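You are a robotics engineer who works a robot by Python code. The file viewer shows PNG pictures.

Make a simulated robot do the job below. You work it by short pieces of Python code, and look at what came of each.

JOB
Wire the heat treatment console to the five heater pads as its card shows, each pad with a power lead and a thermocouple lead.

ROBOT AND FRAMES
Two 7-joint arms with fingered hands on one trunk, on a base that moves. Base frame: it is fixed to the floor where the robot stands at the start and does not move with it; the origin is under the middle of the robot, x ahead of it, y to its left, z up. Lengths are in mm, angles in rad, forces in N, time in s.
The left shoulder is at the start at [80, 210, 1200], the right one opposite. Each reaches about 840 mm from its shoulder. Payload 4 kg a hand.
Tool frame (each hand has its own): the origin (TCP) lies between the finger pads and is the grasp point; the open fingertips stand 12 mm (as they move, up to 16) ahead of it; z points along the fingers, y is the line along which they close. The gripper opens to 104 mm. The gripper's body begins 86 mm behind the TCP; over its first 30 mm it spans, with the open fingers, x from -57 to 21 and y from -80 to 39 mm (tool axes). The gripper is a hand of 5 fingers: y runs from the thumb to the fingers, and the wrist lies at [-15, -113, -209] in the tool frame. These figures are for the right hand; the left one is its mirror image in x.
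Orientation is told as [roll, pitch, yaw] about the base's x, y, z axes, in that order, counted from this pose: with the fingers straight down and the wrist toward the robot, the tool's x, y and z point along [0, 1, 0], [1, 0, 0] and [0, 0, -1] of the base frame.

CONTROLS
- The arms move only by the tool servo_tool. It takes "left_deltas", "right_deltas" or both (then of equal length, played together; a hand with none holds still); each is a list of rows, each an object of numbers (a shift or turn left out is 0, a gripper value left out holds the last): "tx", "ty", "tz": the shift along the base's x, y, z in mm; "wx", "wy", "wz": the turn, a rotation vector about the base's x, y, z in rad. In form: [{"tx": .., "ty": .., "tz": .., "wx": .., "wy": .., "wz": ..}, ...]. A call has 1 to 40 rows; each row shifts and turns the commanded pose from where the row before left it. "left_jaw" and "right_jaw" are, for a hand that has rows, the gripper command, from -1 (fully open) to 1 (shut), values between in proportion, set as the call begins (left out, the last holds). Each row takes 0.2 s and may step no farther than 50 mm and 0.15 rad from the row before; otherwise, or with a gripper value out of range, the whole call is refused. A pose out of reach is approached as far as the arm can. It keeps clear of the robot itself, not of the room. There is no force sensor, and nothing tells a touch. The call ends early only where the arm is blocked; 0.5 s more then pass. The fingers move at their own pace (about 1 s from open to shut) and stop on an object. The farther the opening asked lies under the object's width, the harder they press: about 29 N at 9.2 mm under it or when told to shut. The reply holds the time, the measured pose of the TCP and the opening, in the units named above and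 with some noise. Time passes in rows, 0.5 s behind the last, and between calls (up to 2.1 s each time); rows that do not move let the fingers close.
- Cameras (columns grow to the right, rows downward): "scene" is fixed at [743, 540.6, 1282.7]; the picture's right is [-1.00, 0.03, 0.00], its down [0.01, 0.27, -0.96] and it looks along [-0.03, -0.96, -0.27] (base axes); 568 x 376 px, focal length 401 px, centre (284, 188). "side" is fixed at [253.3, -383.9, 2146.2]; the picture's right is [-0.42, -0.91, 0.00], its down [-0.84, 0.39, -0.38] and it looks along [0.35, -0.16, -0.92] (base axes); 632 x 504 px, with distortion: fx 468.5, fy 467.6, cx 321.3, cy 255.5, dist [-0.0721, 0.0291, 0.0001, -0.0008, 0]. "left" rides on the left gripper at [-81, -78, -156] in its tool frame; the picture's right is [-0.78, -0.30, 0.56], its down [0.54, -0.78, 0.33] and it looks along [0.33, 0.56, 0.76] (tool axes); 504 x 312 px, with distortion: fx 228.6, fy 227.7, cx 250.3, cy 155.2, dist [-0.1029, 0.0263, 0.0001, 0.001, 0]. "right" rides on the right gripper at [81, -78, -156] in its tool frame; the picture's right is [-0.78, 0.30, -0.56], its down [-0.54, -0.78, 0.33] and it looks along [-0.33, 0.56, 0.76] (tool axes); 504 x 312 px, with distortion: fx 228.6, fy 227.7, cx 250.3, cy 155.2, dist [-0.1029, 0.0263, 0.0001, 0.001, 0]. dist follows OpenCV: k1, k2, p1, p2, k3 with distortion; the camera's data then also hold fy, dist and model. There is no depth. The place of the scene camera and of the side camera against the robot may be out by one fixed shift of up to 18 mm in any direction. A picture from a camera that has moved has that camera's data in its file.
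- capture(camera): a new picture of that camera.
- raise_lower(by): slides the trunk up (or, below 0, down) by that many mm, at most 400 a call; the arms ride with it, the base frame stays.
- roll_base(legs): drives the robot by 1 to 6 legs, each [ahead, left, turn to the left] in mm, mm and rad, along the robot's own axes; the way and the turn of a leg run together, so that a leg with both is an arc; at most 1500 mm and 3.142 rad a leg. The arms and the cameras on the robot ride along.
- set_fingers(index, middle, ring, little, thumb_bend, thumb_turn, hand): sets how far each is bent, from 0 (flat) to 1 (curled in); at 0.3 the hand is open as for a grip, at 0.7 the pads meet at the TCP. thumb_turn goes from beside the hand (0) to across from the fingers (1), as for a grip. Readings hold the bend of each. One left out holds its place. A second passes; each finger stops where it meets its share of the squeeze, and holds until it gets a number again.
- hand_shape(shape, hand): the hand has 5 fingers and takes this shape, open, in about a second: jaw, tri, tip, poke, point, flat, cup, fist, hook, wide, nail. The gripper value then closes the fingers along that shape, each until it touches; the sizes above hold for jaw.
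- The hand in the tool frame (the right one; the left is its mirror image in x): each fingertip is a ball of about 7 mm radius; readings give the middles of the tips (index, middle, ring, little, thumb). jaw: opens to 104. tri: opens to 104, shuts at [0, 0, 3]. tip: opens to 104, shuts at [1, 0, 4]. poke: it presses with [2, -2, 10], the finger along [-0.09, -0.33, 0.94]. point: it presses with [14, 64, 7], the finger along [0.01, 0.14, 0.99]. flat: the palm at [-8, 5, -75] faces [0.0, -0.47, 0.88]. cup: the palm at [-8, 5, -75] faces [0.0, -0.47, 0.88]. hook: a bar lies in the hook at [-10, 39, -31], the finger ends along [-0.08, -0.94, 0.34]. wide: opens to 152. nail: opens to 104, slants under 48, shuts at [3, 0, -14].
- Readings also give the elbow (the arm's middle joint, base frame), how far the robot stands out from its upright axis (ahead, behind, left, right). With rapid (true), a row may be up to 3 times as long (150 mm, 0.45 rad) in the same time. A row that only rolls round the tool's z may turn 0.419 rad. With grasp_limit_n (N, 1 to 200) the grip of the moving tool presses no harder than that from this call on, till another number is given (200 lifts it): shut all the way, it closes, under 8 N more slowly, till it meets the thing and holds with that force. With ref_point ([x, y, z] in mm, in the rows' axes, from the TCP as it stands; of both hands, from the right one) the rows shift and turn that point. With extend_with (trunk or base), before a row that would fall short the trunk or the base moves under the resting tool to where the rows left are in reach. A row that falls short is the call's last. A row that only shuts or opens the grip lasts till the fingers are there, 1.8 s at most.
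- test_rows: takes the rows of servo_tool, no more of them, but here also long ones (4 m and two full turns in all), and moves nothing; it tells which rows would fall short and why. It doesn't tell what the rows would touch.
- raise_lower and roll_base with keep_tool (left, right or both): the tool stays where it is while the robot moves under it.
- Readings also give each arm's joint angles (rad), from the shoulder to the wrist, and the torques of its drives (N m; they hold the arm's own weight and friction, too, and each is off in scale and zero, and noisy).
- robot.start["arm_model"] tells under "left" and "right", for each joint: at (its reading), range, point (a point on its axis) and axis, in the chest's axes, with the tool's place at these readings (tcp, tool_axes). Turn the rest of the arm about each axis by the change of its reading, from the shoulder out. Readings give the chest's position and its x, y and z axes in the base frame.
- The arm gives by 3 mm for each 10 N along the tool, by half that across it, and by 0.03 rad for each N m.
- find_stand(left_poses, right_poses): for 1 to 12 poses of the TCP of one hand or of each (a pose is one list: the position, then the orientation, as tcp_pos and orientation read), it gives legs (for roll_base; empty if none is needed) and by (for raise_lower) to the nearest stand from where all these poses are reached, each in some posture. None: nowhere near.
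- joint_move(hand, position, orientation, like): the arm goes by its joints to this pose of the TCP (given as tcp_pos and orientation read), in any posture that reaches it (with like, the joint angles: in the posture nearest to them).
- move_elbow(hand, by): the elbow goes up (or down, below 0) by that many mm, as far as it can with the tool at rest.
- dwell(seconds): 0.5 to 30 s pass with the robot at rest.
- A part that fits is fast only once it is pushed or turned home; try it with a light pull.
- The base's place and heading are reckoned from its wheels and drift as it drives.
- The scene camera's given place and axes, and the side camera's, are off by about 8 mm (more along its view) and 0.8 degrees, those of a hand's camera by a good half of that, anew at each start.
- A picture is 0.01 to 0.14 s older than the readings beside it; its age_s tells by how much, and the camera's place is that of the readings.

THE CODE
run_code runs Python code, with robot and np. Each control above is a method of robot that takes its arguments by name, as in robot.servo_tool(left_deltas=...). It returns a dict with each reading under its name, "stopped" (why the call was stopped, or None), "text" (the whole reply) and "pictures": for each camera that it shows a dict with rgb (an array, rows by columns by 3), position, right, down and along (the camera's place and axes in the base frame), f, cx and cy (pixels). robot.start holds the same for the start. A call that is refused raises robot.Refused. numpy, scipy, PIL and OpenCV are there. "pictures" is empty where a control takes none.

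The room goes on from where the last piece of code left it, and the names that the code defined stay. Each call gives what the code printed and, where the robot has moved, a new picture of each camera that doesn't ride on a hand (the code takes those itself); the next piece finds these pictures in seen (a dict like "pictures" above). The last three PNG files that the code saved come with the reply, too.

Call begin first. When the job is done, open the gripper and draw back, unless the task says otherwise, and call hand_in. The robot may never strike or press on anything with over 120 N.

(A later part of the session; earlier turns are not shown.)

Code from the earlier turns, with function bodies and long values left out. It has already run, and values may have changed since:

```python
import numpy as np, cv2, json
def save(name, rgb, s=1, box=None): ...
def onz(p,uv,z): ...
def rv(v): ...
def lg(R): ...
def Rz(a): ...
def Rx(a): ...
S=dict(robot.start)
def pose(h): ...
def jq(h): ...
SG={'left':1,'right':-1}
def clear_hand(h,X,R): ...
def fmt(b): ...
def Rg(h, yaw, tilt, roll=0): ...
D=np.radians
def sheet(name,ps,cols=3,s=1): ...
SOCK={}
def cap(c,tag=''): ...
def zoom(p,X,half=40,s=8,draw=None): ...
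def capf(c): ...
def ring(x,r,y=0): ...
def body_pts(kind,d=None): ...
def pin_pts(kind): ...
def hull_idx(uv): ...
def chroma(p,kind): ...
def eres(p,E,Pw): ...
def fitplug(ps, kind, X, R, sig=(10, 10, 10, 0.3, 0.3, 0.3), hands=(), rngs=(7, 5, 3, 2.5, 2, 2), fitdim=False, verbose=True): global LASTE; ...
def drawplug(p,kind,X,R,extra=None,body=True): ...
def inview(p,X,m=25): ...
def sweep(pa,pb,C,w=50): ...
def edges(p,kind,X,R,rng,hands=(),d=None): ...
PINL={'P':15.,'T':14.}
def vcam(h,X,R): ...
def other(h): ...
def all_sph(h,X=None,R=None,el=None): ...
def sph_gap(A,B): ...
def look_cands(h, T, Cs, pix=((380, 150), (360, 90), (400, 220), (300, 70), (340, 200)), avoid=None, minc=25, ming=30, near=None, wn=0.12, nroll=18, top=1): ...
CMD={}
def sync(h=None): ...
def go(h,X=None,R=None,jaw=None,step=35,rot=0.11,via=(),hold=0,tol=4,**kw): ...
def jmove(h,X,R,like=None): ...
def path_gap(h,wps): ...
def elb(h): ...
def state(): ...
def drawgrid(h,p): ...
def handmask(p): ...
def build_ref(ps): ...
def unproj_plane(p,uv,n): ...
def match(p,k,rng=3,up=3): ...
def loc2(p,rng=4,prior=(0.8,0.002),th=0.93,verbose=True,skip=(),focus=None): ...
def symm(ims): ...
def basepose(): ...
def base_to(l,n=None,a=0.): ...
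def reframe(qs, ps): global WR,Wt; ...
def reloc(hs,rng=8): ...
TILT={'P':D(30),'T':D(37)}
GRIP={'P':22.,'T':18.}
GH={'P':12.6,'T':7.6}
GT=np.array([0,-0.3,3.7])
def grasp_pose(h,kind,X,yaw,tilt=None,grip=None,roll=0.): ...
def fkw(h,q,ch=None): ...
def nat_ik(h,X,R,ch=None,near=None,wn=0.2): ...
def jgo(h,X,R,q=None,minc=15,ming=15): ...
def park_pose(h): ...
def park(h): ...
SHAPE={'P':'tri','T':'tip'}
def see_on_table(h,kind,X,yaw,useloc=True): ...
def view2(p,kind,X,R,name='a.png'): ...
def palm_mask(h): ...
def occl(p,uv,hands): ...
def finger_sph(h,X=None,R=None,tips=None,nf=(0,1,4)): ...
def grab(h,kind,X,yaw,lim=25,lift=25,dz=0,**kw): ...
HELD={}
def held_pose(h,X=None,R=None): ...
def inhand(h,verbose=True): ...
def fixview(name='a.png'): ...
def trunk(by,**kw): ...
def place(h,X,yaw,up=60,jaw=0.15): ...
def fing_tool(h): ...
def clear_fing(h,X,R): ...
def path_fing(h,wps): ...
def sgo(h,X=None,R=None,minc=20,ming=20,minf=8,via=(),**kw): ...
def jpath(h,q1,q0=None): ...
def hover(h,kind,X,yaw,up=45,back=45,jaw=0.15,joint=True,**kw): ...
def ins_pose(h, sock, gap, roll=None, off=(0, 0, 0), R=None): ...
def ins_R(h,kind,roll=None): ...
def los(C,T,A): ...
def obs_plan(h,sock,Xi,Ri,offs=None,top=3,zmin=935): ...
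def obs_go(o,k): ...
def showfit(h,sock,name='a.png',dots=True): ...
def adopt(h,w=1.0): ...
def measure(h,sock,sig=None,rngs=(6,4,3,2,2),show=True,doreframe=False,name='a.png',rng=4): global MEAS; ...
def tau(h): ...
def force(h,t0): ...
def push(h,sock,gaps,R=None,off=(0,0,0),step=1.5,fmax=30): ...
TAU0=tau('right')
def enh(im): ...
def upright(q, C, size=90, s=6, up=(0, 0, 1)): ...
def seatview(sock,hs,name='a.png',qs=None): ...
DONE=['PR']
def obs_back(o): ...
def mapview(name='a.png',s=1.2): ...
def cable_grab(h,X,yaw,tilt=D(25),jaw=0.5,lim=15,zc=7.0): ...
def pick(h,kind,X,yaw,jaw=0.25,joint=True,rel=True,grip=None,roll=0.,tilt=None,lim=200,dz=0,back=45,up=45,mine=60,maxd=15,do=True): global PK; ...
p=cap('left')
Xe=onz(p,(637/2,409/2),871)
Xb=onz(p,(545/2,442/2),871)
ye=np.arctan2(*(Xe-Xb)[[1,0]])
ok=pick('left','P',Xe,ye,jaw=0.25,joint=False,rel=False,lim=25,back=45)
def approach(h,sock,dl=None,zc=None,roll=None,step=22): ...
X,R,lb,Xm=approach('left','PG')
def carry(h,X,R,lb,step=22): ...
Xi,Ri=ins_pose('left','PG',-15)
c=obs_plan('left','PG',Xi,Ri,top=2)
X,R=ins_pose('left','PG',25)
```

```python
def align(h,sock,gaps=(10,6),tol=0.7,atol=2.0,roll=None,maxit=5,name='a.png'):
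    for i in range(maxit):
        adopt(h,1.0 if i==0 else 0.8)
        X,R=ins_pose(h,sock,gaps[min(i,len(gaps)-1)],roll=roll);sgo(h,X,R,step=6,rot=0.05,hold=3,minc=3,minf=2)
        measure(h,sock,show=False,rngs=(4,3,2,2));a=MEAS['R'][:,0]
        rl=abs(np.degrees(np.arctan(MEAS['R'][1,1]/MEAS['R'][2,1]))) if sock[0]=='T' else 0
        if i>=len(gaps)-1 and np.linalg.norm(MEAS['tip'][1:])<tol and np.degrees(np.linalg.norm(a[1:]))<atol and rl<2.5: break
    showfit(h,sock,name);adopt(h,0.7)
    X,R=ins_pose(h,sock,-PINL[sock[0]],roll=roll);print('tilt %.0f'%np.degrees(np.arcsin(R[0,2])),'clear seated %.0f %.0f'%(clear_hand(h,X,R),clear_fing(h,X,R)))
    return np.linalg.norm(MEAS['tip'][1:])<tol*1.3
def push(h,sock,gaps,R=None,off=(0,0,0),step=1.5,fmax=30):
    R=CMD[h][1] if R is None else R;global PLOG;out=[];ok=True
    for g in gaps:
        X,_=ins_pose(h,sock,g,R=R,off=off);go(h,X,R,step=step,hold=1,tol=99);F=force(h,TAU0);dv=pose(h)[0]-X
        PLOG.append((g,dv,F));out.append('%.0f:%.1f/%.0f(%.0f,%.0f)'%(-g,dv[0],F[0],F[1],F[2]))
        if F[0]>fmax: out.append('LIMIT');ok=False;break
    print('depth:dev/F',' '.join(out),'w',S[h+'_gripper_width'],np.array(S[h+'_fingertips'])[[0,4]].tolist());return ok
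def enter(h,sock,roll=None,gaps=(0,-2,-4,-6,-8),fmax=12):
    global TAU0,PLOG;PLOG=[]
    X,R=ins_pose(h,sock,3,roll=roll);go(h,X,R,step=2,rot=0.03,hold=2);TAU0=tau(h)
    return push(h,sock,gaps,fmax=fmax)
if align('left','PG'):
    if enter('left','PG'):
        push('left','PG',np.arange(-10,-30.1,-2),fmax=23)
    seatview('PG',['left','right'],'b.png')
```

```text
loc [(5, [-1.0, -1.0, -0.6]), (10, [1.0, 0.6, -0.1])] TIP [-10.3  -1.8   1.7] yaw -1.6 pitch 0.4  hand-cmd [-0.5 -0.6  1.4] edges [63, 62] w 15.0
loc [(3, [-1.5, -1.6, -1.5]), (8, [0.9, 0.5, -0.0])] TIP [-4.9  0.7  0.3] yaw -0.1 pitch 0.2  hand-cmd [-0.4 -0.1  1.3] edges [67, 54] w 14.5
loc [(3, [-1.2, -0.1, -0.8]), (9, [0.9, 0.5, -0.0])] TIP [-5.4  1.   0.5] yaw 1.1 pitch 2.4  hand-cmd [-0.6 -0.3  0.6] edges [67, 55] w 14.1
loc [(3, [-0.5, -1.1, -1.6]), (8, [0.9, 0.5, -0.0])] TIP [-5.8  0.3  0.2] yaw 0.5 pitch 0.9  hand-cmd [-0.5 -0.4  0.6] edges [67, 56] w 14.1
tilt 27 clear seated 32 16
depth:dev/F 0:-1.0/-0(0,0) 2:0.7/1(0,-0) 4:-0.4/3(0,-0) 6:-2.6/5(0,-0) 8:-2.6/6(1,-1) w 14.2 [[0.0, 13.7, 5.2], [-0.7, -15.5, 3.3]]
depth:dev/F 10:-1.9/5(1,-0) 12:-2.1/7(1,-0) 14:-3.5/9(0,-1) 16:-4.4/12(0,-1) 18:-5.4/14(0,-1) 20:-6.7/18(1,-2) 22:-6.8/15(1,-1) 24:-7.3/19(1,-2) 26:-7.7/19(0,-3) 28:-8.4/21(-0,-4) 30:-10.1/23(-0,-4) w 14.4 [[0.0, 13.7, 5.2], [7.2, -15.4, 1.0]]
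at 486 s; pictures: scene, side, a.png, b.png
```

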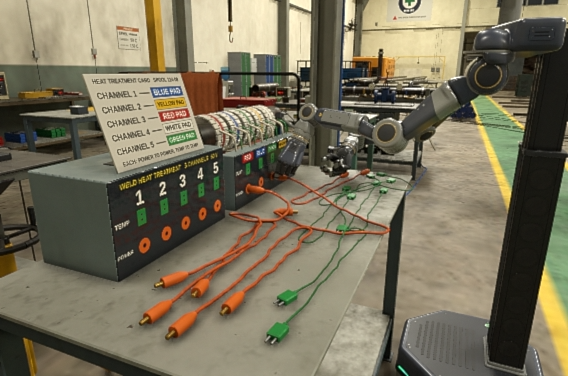

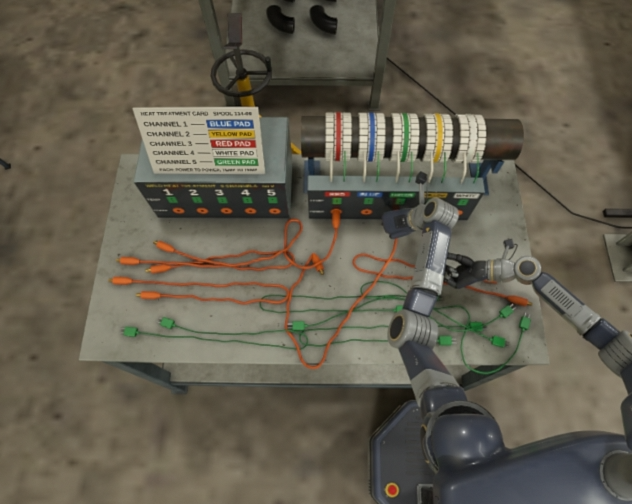

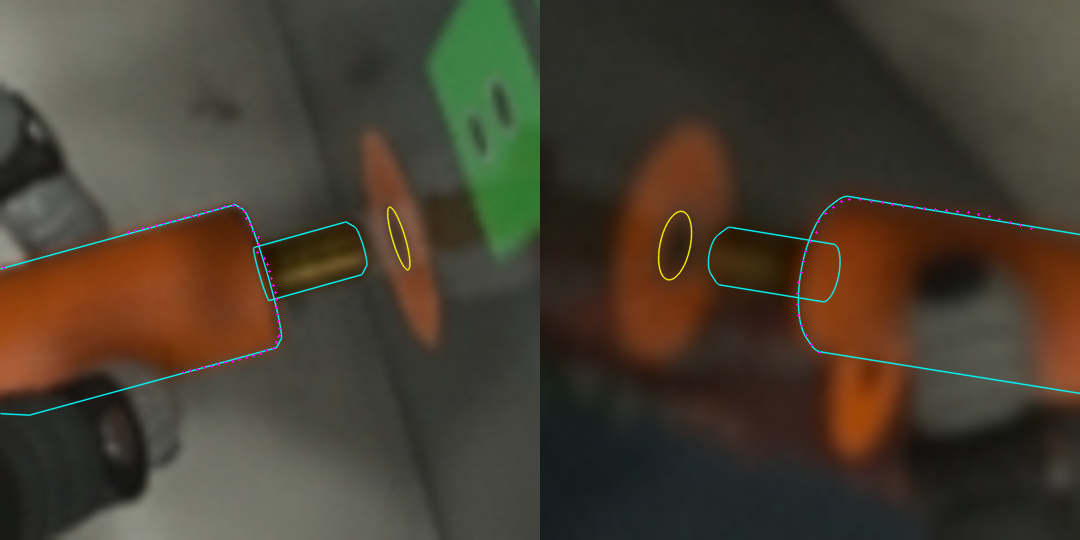

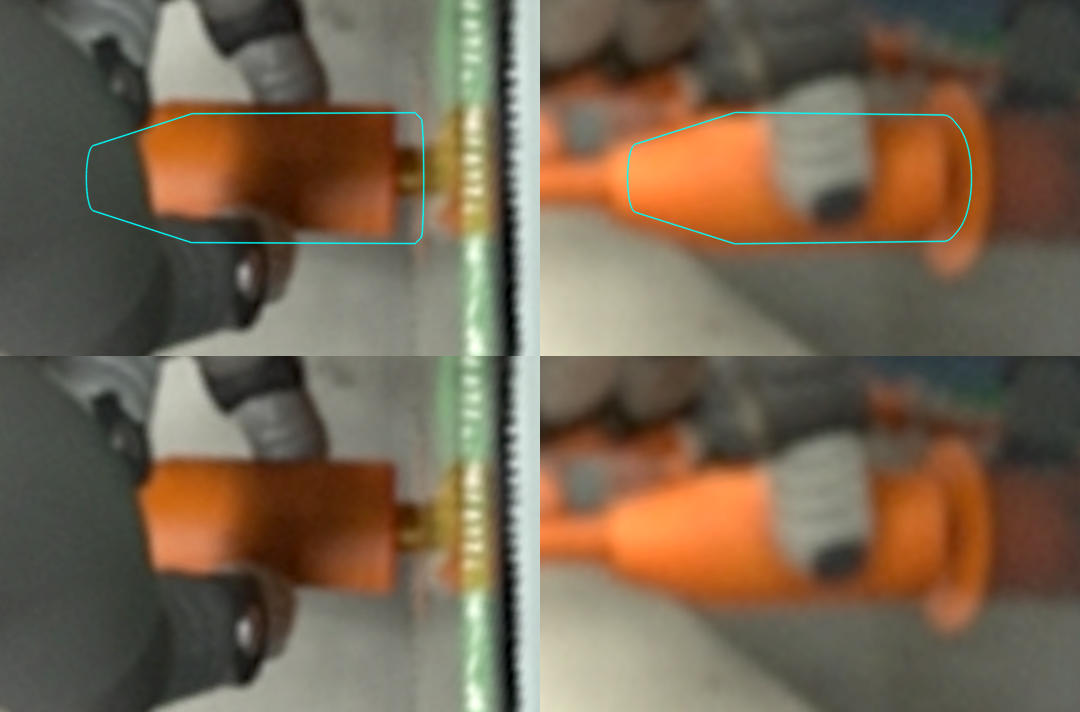

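```python
go('left',jaw=1,hold=2,grasp_limit_n=200,tol=99)
push('left','PG',[-30],off=(0,0,1.0));push('left','PG',[-30,-31.5],off=(0,0,2.0),fmax=28)
seatview('PG',['left','right'],'b.png');
```

```text
depth:dev/F 30:-8.2/23(0,-3) w 14.4 [[0.0, 13.7, 5.2], [8.8, -14.2, 0.1]]
depth:dev/F 30:-8.1/21(0,-1) 32:-9.1/23(-0,-1) w 14.3 [[0.0, 13.7, 5.2], [8.8, -14.2, 0.1]]
at 488 s; pictures: scene, side, b.png
```

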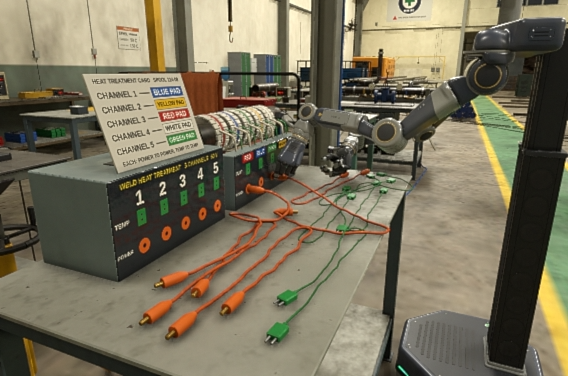

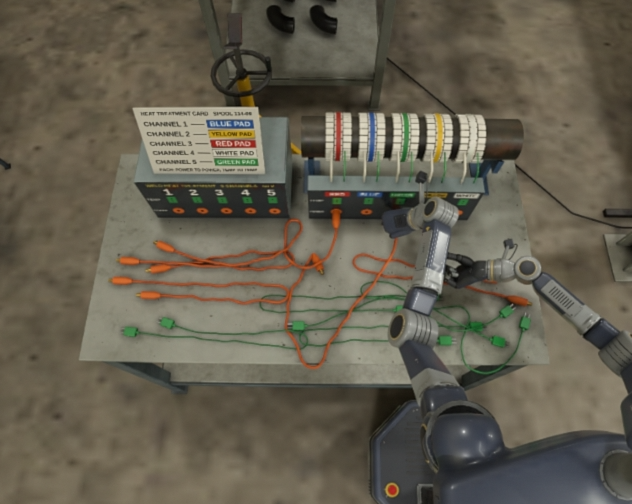

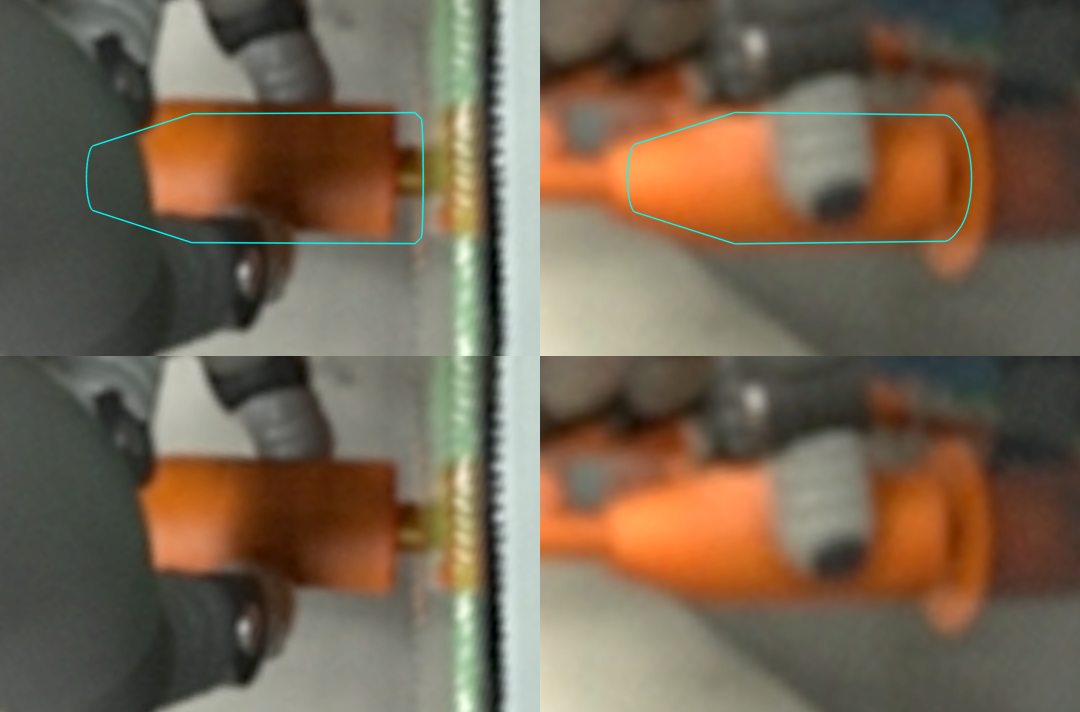

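```python
def regrip(h,sock,short,grip,tilt=None,roll=None,yaw=0.,lim=200):
    # take hold of a plug that stands in its socket, 'short' mm from home
    k=sock[0];tilt=TILT[k] if tilt is None else tilt
    roll=(-SG[h]*D(15) if k=='P' else -SG[h]*D(90)) if roll is None else roll
    R=Rz(yaw)@Rg(h,0,tilt,roll);Xp=SOCK[sock]+[-short,0,0];X=Xp+[-grip,0,0]-R@GT+BIAS
    sgo(h,X,R,step=6,rot=0.05,hold=1,minc=3,minf=2);go(h,jaw=1,hold=5,grasp_limit_n=lim,tol=99)
    HELD[h]=(k,R.T@(Xp-X),R.T@(np.eye(3) if k=='P' else Rx(-SG[h]*D(90))))
    print('regrip w',S[h+'_gripper_width'],np.array(S[h+'_fingertips'])[[0,4]].tolist())
push('left','PG',[-26,-22,-19],off=(0,0,1.0),step=2)
go('left',jaw=0.4,hold=4,tol=99)
BIAS=np.zeros(3);TAU0=tau('left')
regrip('left','PG',4,44,tilt=D(35))
push('left','PG',np.arange(-13,-29.1,-2),fmax=26)
seatview('PG',['left','right'],'b.png');
```

```text
depth:dev/F 26:-4.4/14(1,-1) 22:-2.1/6(0,-0) 19:-0.4/-3(1,0) w 14.1 [[0.0, 13.7, 5.2], [6.7, -15.2, 0.5]]
regrip w 8.1 [[-1.2, 10.8, 4.1], [0.0, -12.5, 1.3]]
depth:dev/F 13:-3.7/8(-1,-2) 15:-5.9/13(-1,-3) 17:-7.4/16(-2,-2) 19:-7.3/17(-2,-2) 21:-7.6/19(-1,-3) 23:-9.1/22(-1,-3) 25:-9.9/25(-1,-4) 27:-11.5/29(-1,-5) LIMIT w 8.1 [[-1.2, 10.8, 4.1], [2.2, -11.8, 2.0]]
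at 504 s; pictures: scene, side, b.png
```

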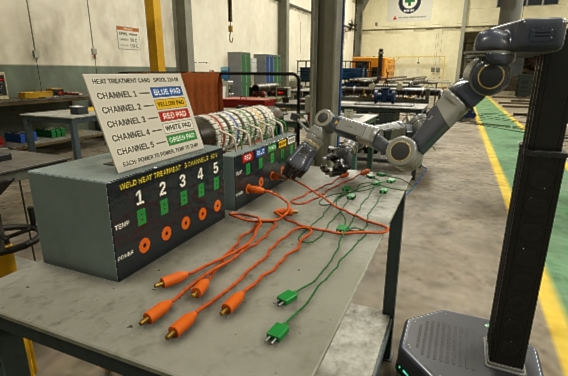

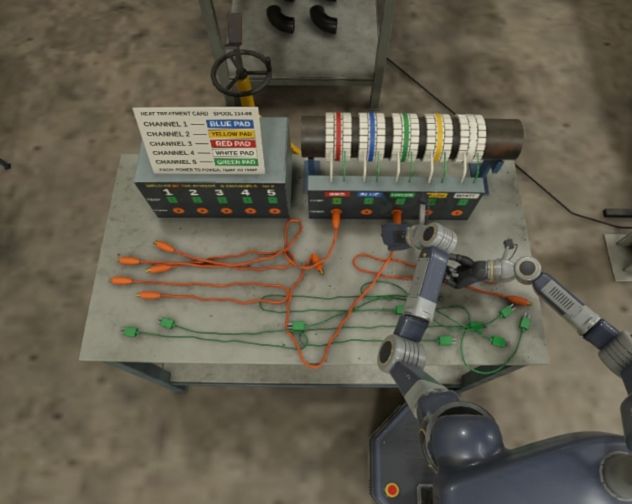

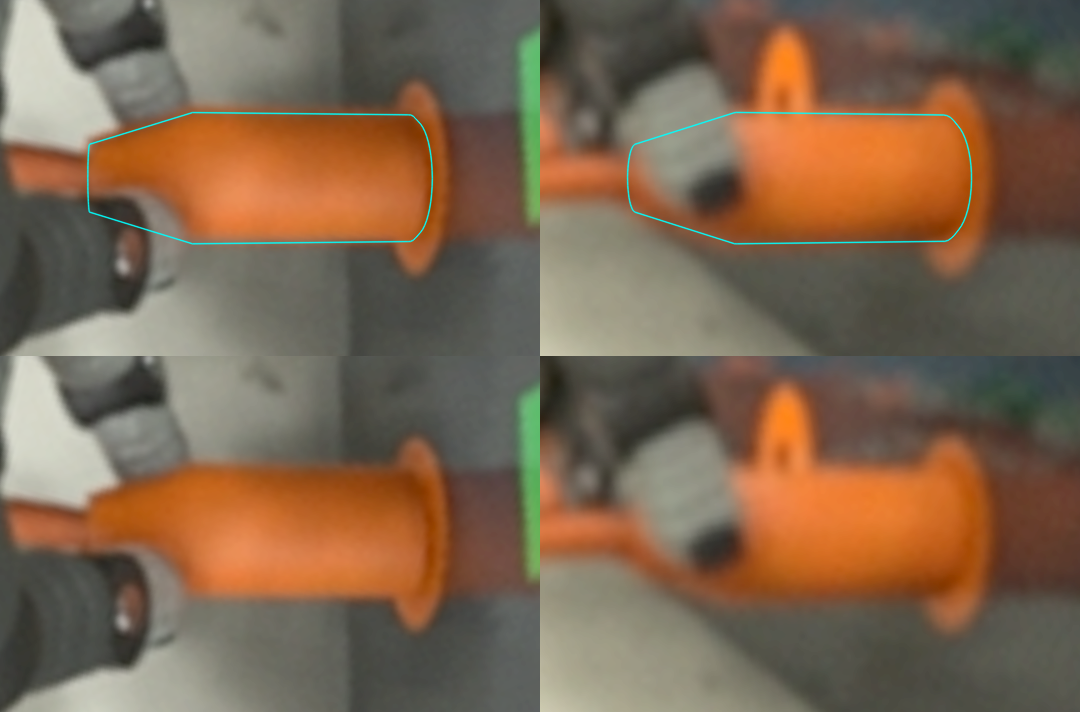

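```python
def unload(h,sock,target=-5.,off=(0,0,0)):
    g=PLOG[-1][0]
    for i in range(14):
        F=force(h,TAU0)[0]
        if F<target+1.0: break
        g+=float(np.clip((F-target)/2.6,1,5));X,_=ins_pose(h,sock,g,R=CMD[h][1],off=off);go(h,X,None,step=2.5,hold=1,tol=99);PLOG.append((g,pose(h)[0]-X,force(h,TAU0)))
    print('pulled with %.1f N at %.1f'%(-force(h,TAU0)[0],-g),'dev',PLOG[-1][1]);return g
def release(h,sock,g,jaw=0.35,ret=None):
    X,_=ins_pose(h,sock,g-2,R=CMD[h][1]);go(h,X,None,step=2,tol=99);go(h,jaw=jaw,hold=4,tol=99);HELD.pop(h)
    X,R=CMD[h]
    if sock[0]=='P': go(h,X-R[:,2]*25+[0,0,15],R,step=10);go(h,X+[-45,0,95],R,step=20)
    else: go(h,X-R[:,2]*35,R,step=10);go(h,X-R[:,2]*45+[-30,0,60],R,step=15)
g=unload('left','PG');release('left','PG',g)
seatview('PG',['left','right'],'b.png');DONE.append('PG')
obs_back('right');sgo('left',CMD['left'][0]+[-60,0,60]);park('left');base_to(-250);mapview()
```

```text
pulled with 6.4 N at 8.9 dev [2.1 1.  0.4]
base [324.403, -245.066, -0.016] dt 3.7
at 527 s; pictures: scene, side, b.png, a.png
```

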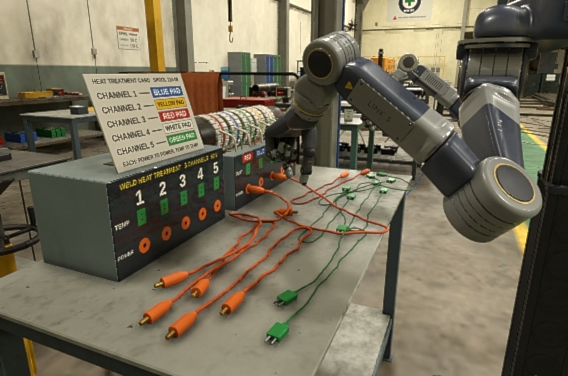

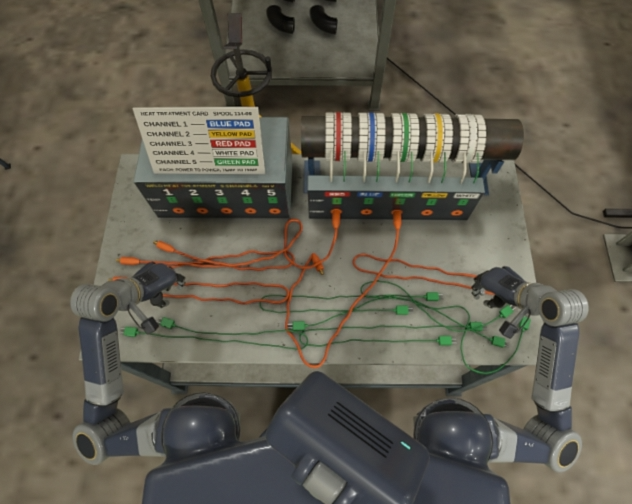

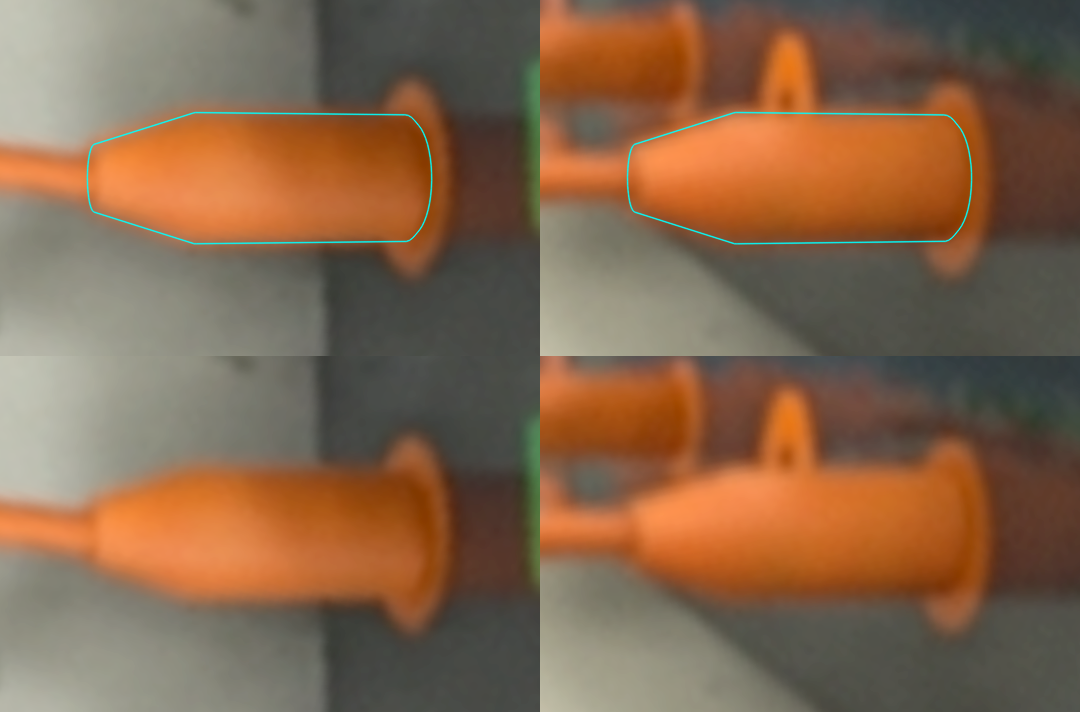

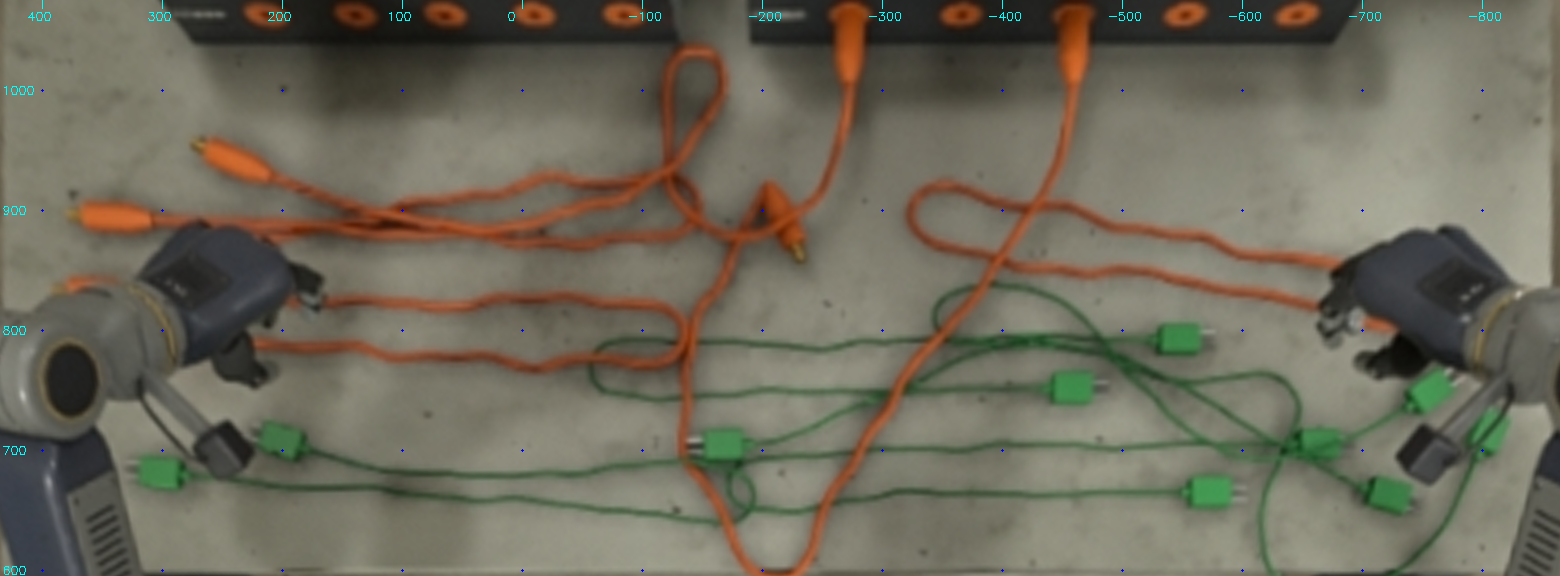

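```python
hover('left','P',(867,-216),D(-80),up=90,back=90,jaw=0.6)
reloc(['left'])
p=cap('left');q=loc2(p)
save('a.png',p['rgb'],2)
a=capf('scene');save('b.png',zoom(a,(890,-210,875),40,7))
```

```text
q=[0.83, 0.23, -0.83, 1.71, 0.51, -1.09, 0.39] m=0.85 cl=111 cb=46 el=[431.0, 22.0, 964.0]
loc2 left 26  med 0.09 max 0.50 [-0.8 -1.2 -0.9] [ 1.1 -0.2 -0.1]
reframe [0.8 1.  0.3] yaw 0.0001
loc2 left 26  med 0.09 max 0.50 [ 0.  -0.2 -0.6] [ 1.   0.1 -0.1]
at 532 s; pictures: scene, side, a.png, b.png
```

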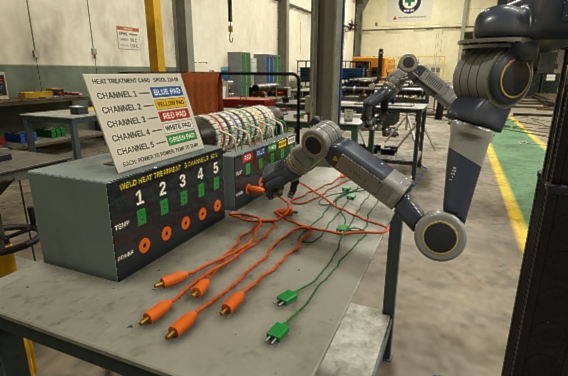

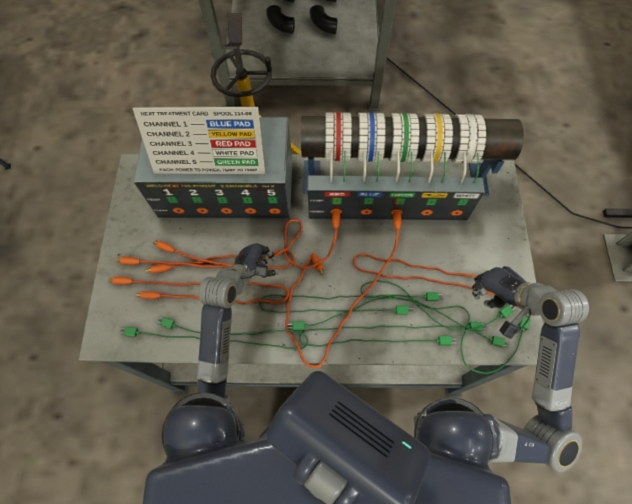

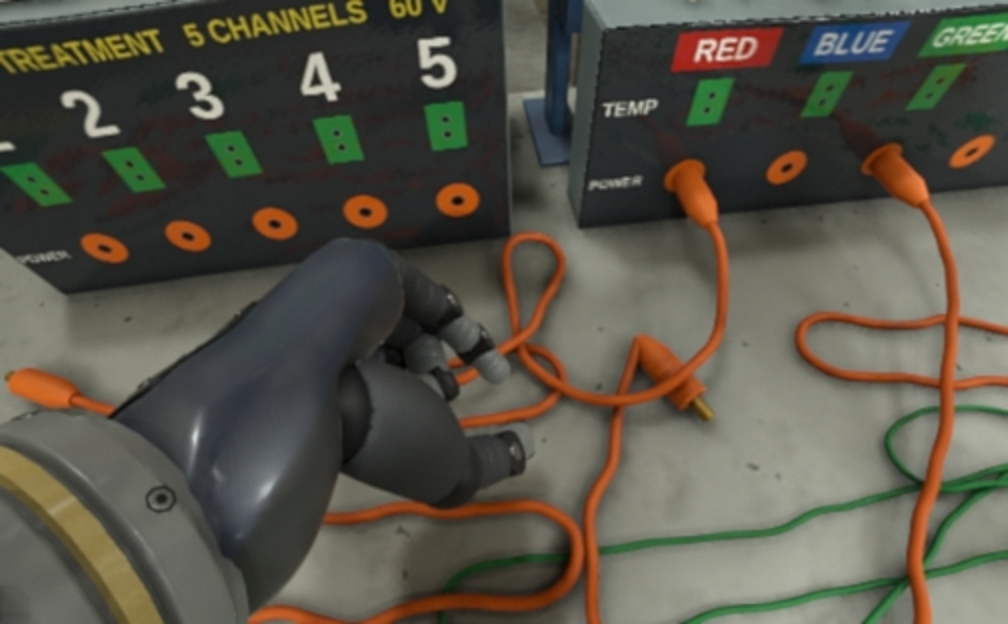

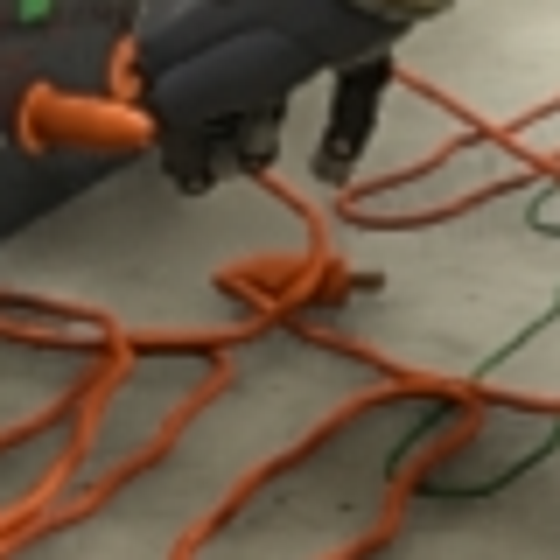

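```python
Xe=onz(q,(692/2,398/2),871);Xb=onz(q,(640/2,340/2),871);ye=np.arctan2(*(Xe-Xb)[[1,0]]);print(Xe,np.degrees(ye))
Xp,Rp=fitplug([q],'P',Xe,Rz(ye),sig=(10,10,0.3,.01,.02,.3),rngs=(5,3,2,2));yw=np.arctan2(Rp[1,0],Rp[0,0])
save('a.png',zoom(q,Xp-Rp[:,0]*15,40,5,drawplug(q,'P',Xp,Rp)))
Xg,R=grasp_pose('left','P',Xp,yw,tilt=D(5),grip=8)
b=nat_ik('left',Xg,R,near=jq('left'));print(fmt(b))
go('left',jaw=0.25,hold=2)
sgo('left',Xg+[0,0,70],R,hold=2);state()
```

```text
[ 870.3 -227.4  871. ] -156.26876990782176
fit [ 870.1 -227.3  871. ] axis [-0.91, -0.415, -0.002] [(69, 90, 0.13)] 
q=[0.24, 0.78, -0.77, 1.06, 1.01, -1.23, -0.75] m=0.78 cl=117 cb=93 el=[595.0, 27.0, 1035.0]
left [ 877.2 -223.1  945.4] [0.32, 0.91, -0.88, 1.2, 1.11, -1.32, -0.58] el [ 615.    50.1 1065.4] w 38.8
right [ 717.5 -617.8 1079.3] [1.52, 1.08, -1.0, 1.82, 1.5, -1.63, -0.48] el [ 395.1 -712.9 1110. ] w 9.2
chest [ 323.5 -244.3 1258.6]
at 536 s; pictures: scene, side, a.png
```

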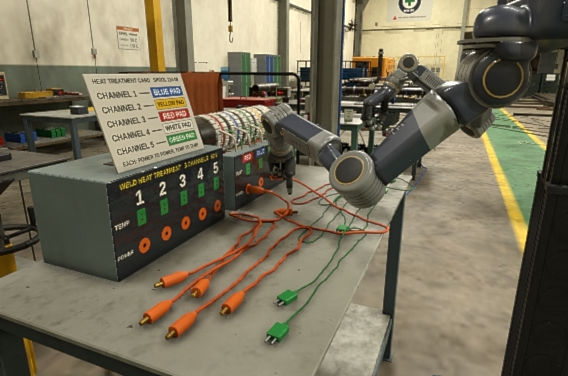

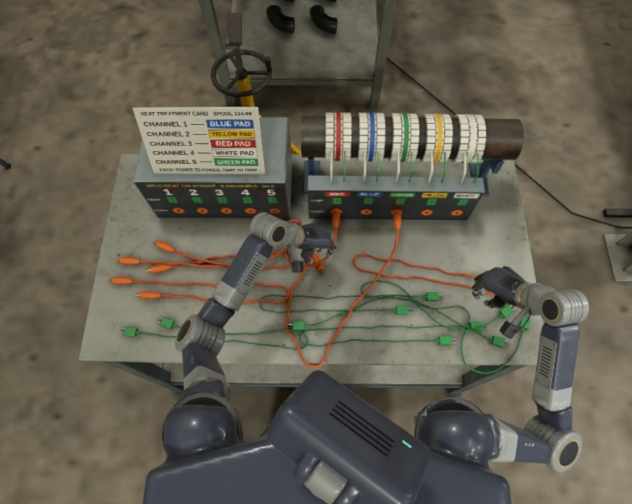

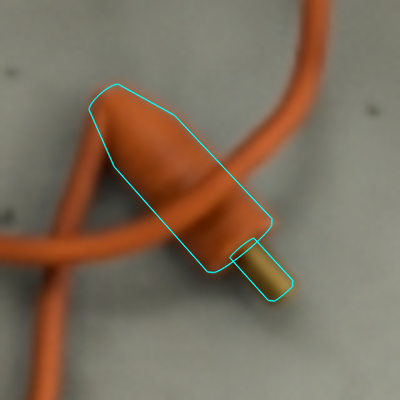

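```python
grab('left','P',Xp,yw,tilt=D(5),grip=7,lift=1,lim=20)
X0,R=CMD['left'];go('left',X0+Rp[:,0]*65,R,step=8,hold=1)
go('left',CMD['left'][0]+[0,0,25],R,step=8,hold=1)
p=cap('left');save('a.png',p['rgb'],1.5)
place('left',(830,-285),D(-80),up=25,jaw=0.25)
hover('left','P',(830,-285),D(-80),joint=False,jaw=0.25)
p=cap('left');save('b.png',p['rgb'],1.5)
```

```text
down err [-0.6  0.6 -1. ]
width 13.1 [[-0.8, 11.1, 3.9], [9.6, -3.4, -52.8], [0.6, -19.2, 3.2]]
width 12.1 [[-1.4, 11.5, 4.5], [8.8, -2.4, -58.7], [0.6, -19.2, 3.2]]
at 556 s; pictures: scene, side, a.png, b.png
```

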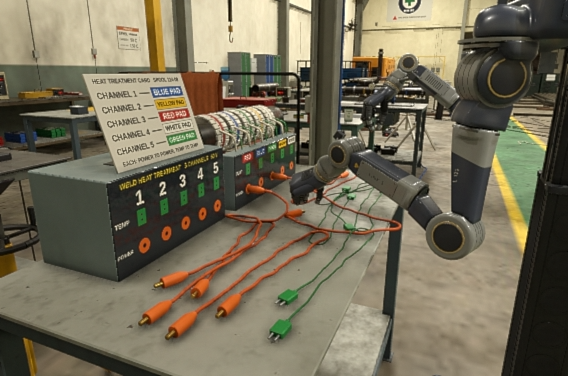

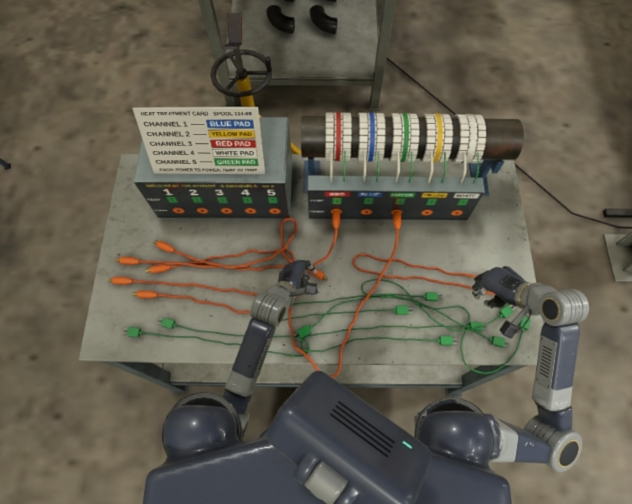

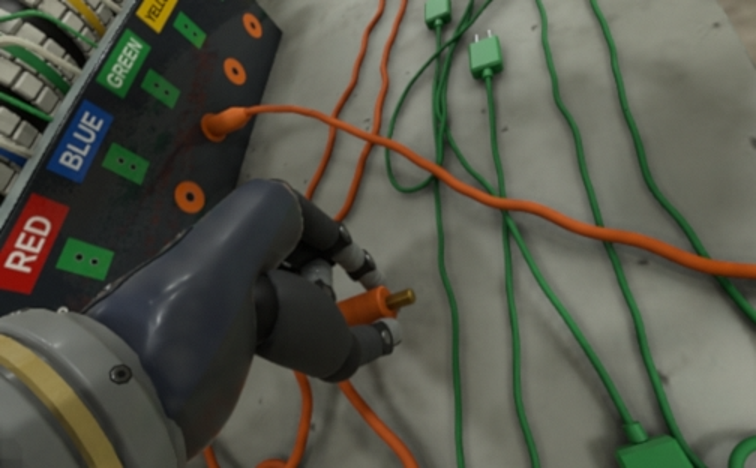

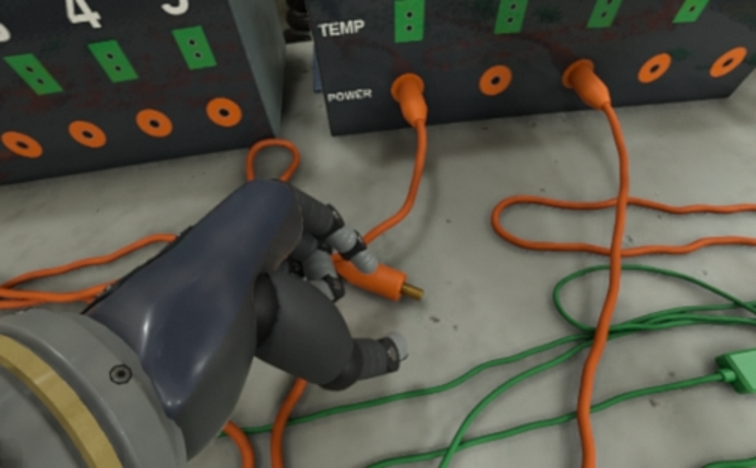

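```python
hover('left','P',(835,-245),D(-115),joint=False,jaw=0.25,back=60,up=60)
p=cap('left');q=loc2(p);save('b.png',p['rgb'],2);mapview()
```

```text
loc2 left 11  med 0.09 max 0.33 [0.3 0.5 0.1] [0.  0.6 0.7]
at 558 s; pictures: scene, side, b.png, a.png
```

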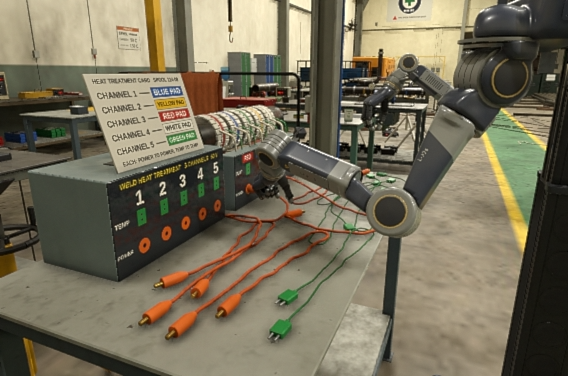

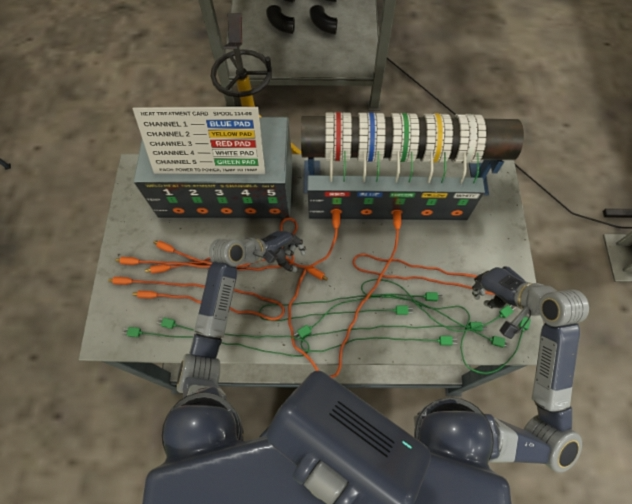

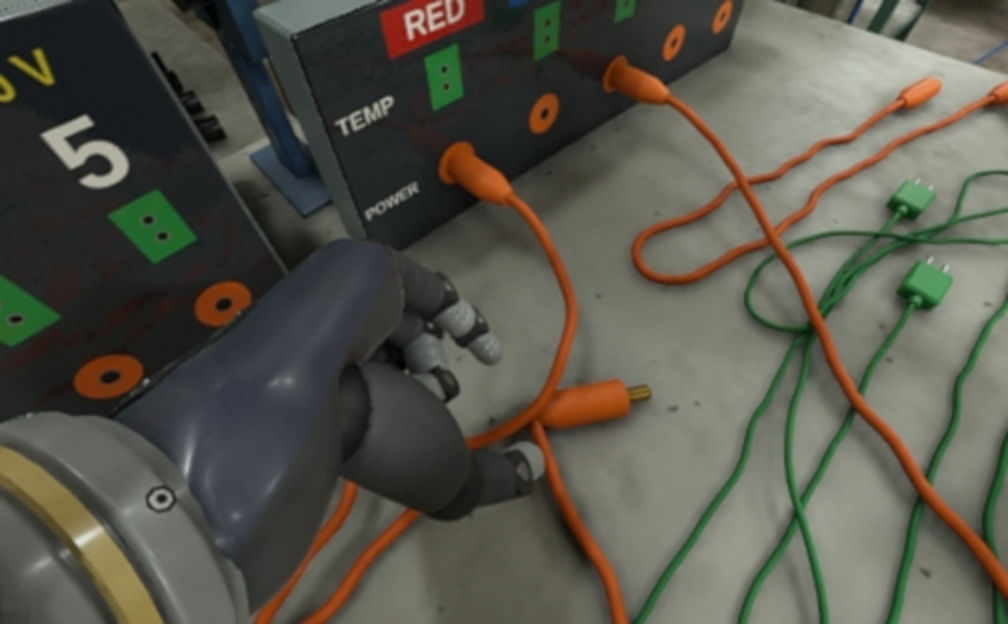

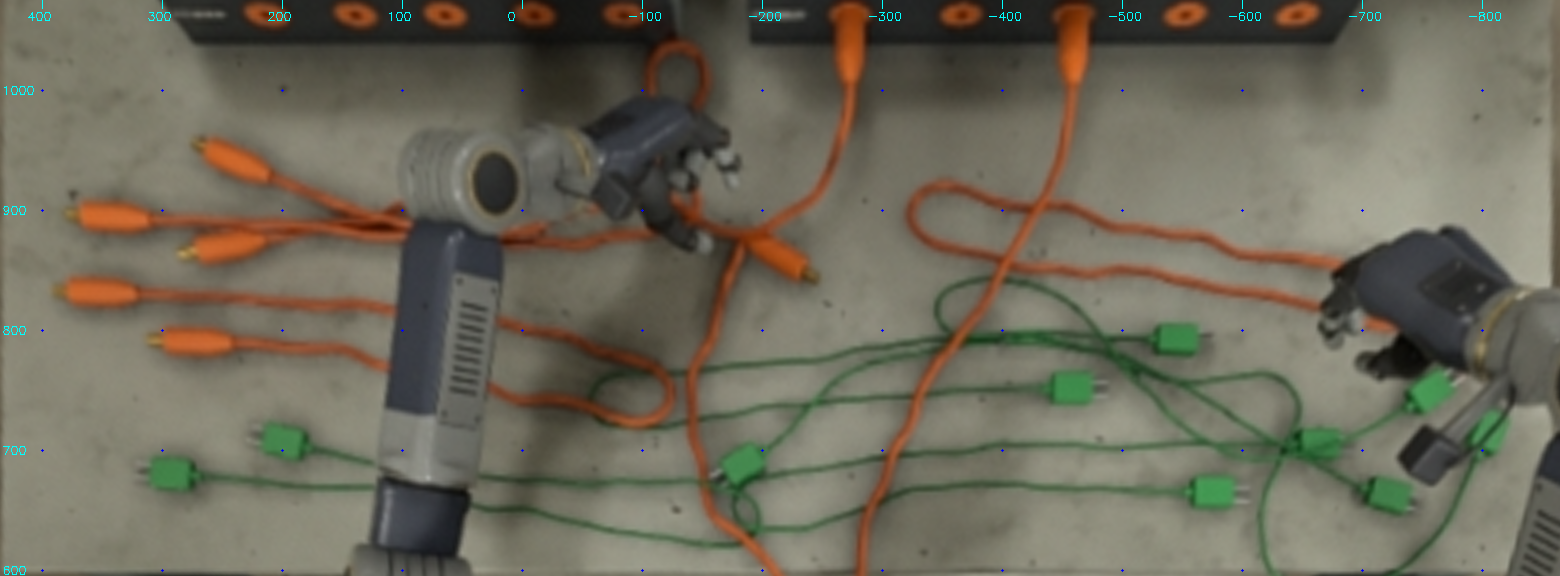

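```python
Xe=onz(q,(626/2,396/2),871);Xb=onz(q,(540/2,413/2),871);ye=np.arctan2(*(Xe-Xb)[[1,0]]);print(Xe,np.degrees(ye))
Xp,Rp=fitplug([q],'P',Xe,Rz(ye),sig=(10,10,0.3,.01,.02,.3),rngs=(5,3,2,2));yw=np.arctan2(Rp[1,0],Rp[0,0])
Xp=Xp-q['dv'][:3]*[.5,.5,0]
grab('left','P',Xp,yw,grip=22,lift=3,lim=25,tilt=D(32))
X0,R=CMD['left'];go('left',X0+Rp[:,0]*25+[0,0,3],R,step=8);go('left',CMD['left'][0]+[0,0,70],R,step=12,hold=2)
im2,_,_=inhand('left');sheet('p.png',[im2],1)
def to_socket(h,sock,roll=None,dl=None,zup=60,gap0=70):
    k=HELD[h][0];dl=(230 if k=='P' else 30) if dl is None else dl
    X,R=ins_pose(h,sock,gap0,roll=roll);lb=SOCK[sock][1]-SG[h]*dl
    if abs(lb-basepose()[1])<40: lb=basepose()[1]
    carry(h,X+[-20,0,zup],R,lb)
    sgo(h,X+[15,0,10],R,step=15,hold=2)
def watch(h,sock,roll=None,offs=None,gap=25,**kw):
    Xi,Ri=ins_pose(h,sock,-15,roll=roll);c=obs_plan(h,sock,Xi,Ri,offs=offs,top=1,**kw)
    obs_go(other(h),c[0])
    X,R=ins_pose(h,sock,gap,roll=roll);sgo(h,X,R,step=10,hold=2)
    k=sock[0]
    measure(h,sock,doreframe=True,rng=8,sig=(4,4,6,.01,.3,.2) if k=='P' else (4,3,5,.06,.2,.1),rngs=(8,6,4,3,2,2))
to_socket('left','P5');watch('left','P5');state()
```

```text
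[ 846.2 -235.7  871. ] -121.81613879046016
fit [ 847.8 -233.9  871. ] axis [-0.53, -0.848, -0.011] [(83, 105, 0.09)] 
down err [1.6 0.4 2. ]
width 21.2 [[-5.6, 21.4, 4.3], [8.5, -1.3, -58.8], [5.7, -7.1, 1.3]]
width 17.8 [[-1.0, 21.3, 4.1], [8.5, -1.3, -58.8], [4.0, -8.3, 1.4]]
in hand: shift [5.4 6.8 0.2] turn deg [  1.  -14.1  -4.3] edges 44 w 17.9
go left off by [-2.6  1.9 -2.8] 0.005
base [318.905, -314.369, 0.003] dt 2.0
0.53 [ 882.7 -184.2  948.3] [-2.16, 1.16, 2.21] q=[0.31, 0.84, -1.33, 1.03, 2.02, -0.71, 2.1] m=0.84 cl=97 cb=110 el=[604.0, -608.0, 1056.0] c 36 g 37 [-110. -290.   50.] (380, 150) (36, 37, 948)
loc [(8, [1.3, 0.3, -0.9]), (13, [1.5, 2.3, 0.2])] reframe [-0.9 -1.8  0. ] yaw -0.0017
TIP [-11.9   6.9  -3.8] yaw -1.1 pitch -0.5  hand-cmd [ 1.  -0.4 -0.1] edges [88, 60] w 17.8
left [976.1 -87.1 912.5] [0.17, 0.72, -0.5, 1.16, -0.21, -1.47, 2.09] el [ 578.1  -62.8 1018.8] w 17.8
right [ 883.  -181.8  945.8] [0.3, 0.79, -1.24, 1.04, 1.91, -0.74, 2.13] el [ 594.8 -602.5 1045.6] w 9.2
chest [ 323.5 -314.4 1258.4]
at 584 s; pictures: scene, side, p.png, a.png
```

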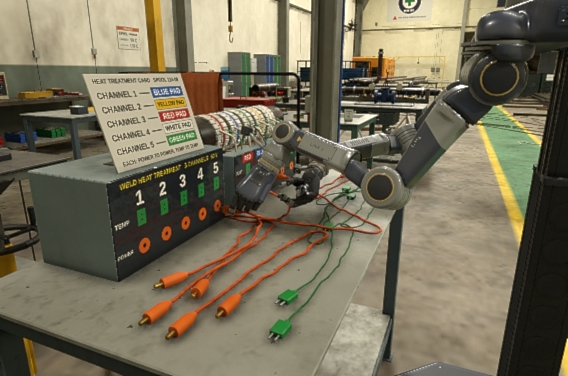

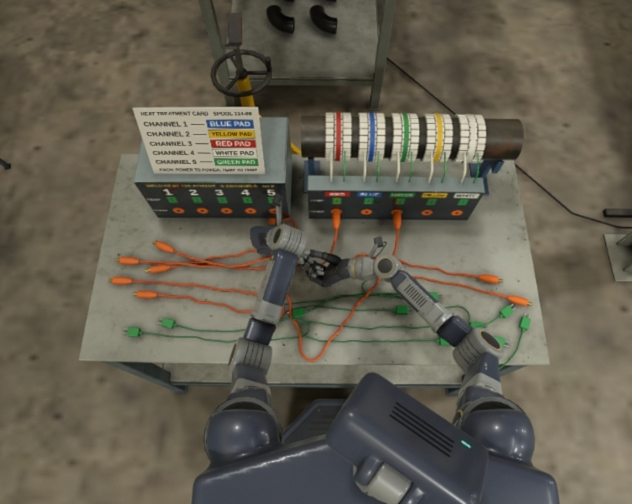

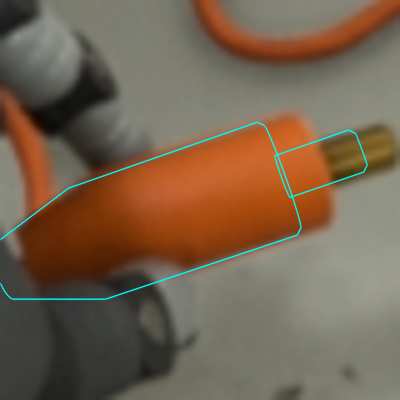

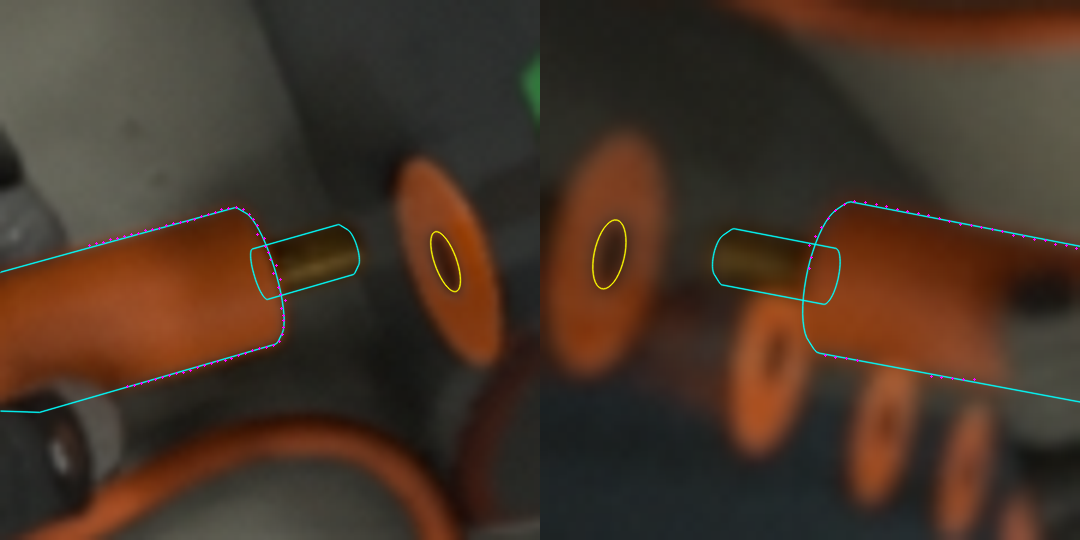

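```python
def seatP(h,sock,roll=None,fmax=23):
    global TAU0,PLOG,BIAS
    if not enter(h,sock,roll=roll,fmax=11): print('did not enter');seatview(sock,[h,other(h)],'b.png');return False
    push(h,sock,np.arange(-10,-19.1,-1.5),fmax=10.5)
    g=PLOG[-1][0];push(h,sock,[g+3.5],step=2)
    go(h,jaw=0.35,hold=4,tol=99)
    BIAS=np.zeros(3);TAU0=tau(h)
    regrip(h,sock,4.5,44,tilt=D(35),roll=roll)
    push(h,sock,np.arange(-13,-31.1,-2),fmax=fmax)
    seatview(sock,[h,other(h)],'b.png');return True
if align('left','P5'): seatP('left','P5')
```

```text
loc [(8, [0.3, -0.6, -0.3]), (14, [-0.1, 0.4, 0.1])] TIP [-11.   -1.8  -0.7] yaw -1.6 pitch 0.1  hand-cmd [ 0.3 -1.  -0.7] edges [86, 62] w 17.8
loc [(8, [-0.4, -2.2, -0.3]), (13, [0.0, 0.6, 0.2])] TIP [-6.4 -1.6 -0.3] yaw -0.9 pitch -0.0  hand-cmd [ 0.4 -1.6 -0.8] edges [88, 63] w 17.8
loc [(7, [-0.2, -1.4, -1.5]), (13, [-0.0, 0.6, 0.2])] TIP [-6.1  1.3  0.2] yaw 1.7 pitch -0.0  hand-cmd [-0.1 -1.6 -0.8] edges [91, 63] w 17.9
loc [(7, [0.3, -1.7, -0.8]), (13, [-0.1, 0.6, 0.2])] TIP [-5.2  1.4  1.3] yaw 0.9 pitch 0.0  hand-cmd [ 0.6 -0.9  0.3] edges [90, 64] w 18.1
loc [(8, [0.1, -0.9, -0.4]), (14, [-0.0, 0.5, 0.2])] TIP [-6.2 -1.3 -1.4] yaw -2.2 pitch -0.3  hand-cmd [ 0.6 -0.6 -0.6] edges [89, 62] w 17.9
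tilt 33 clear seated 38 26
at 589 s; pictures: scene, side, a.png
```

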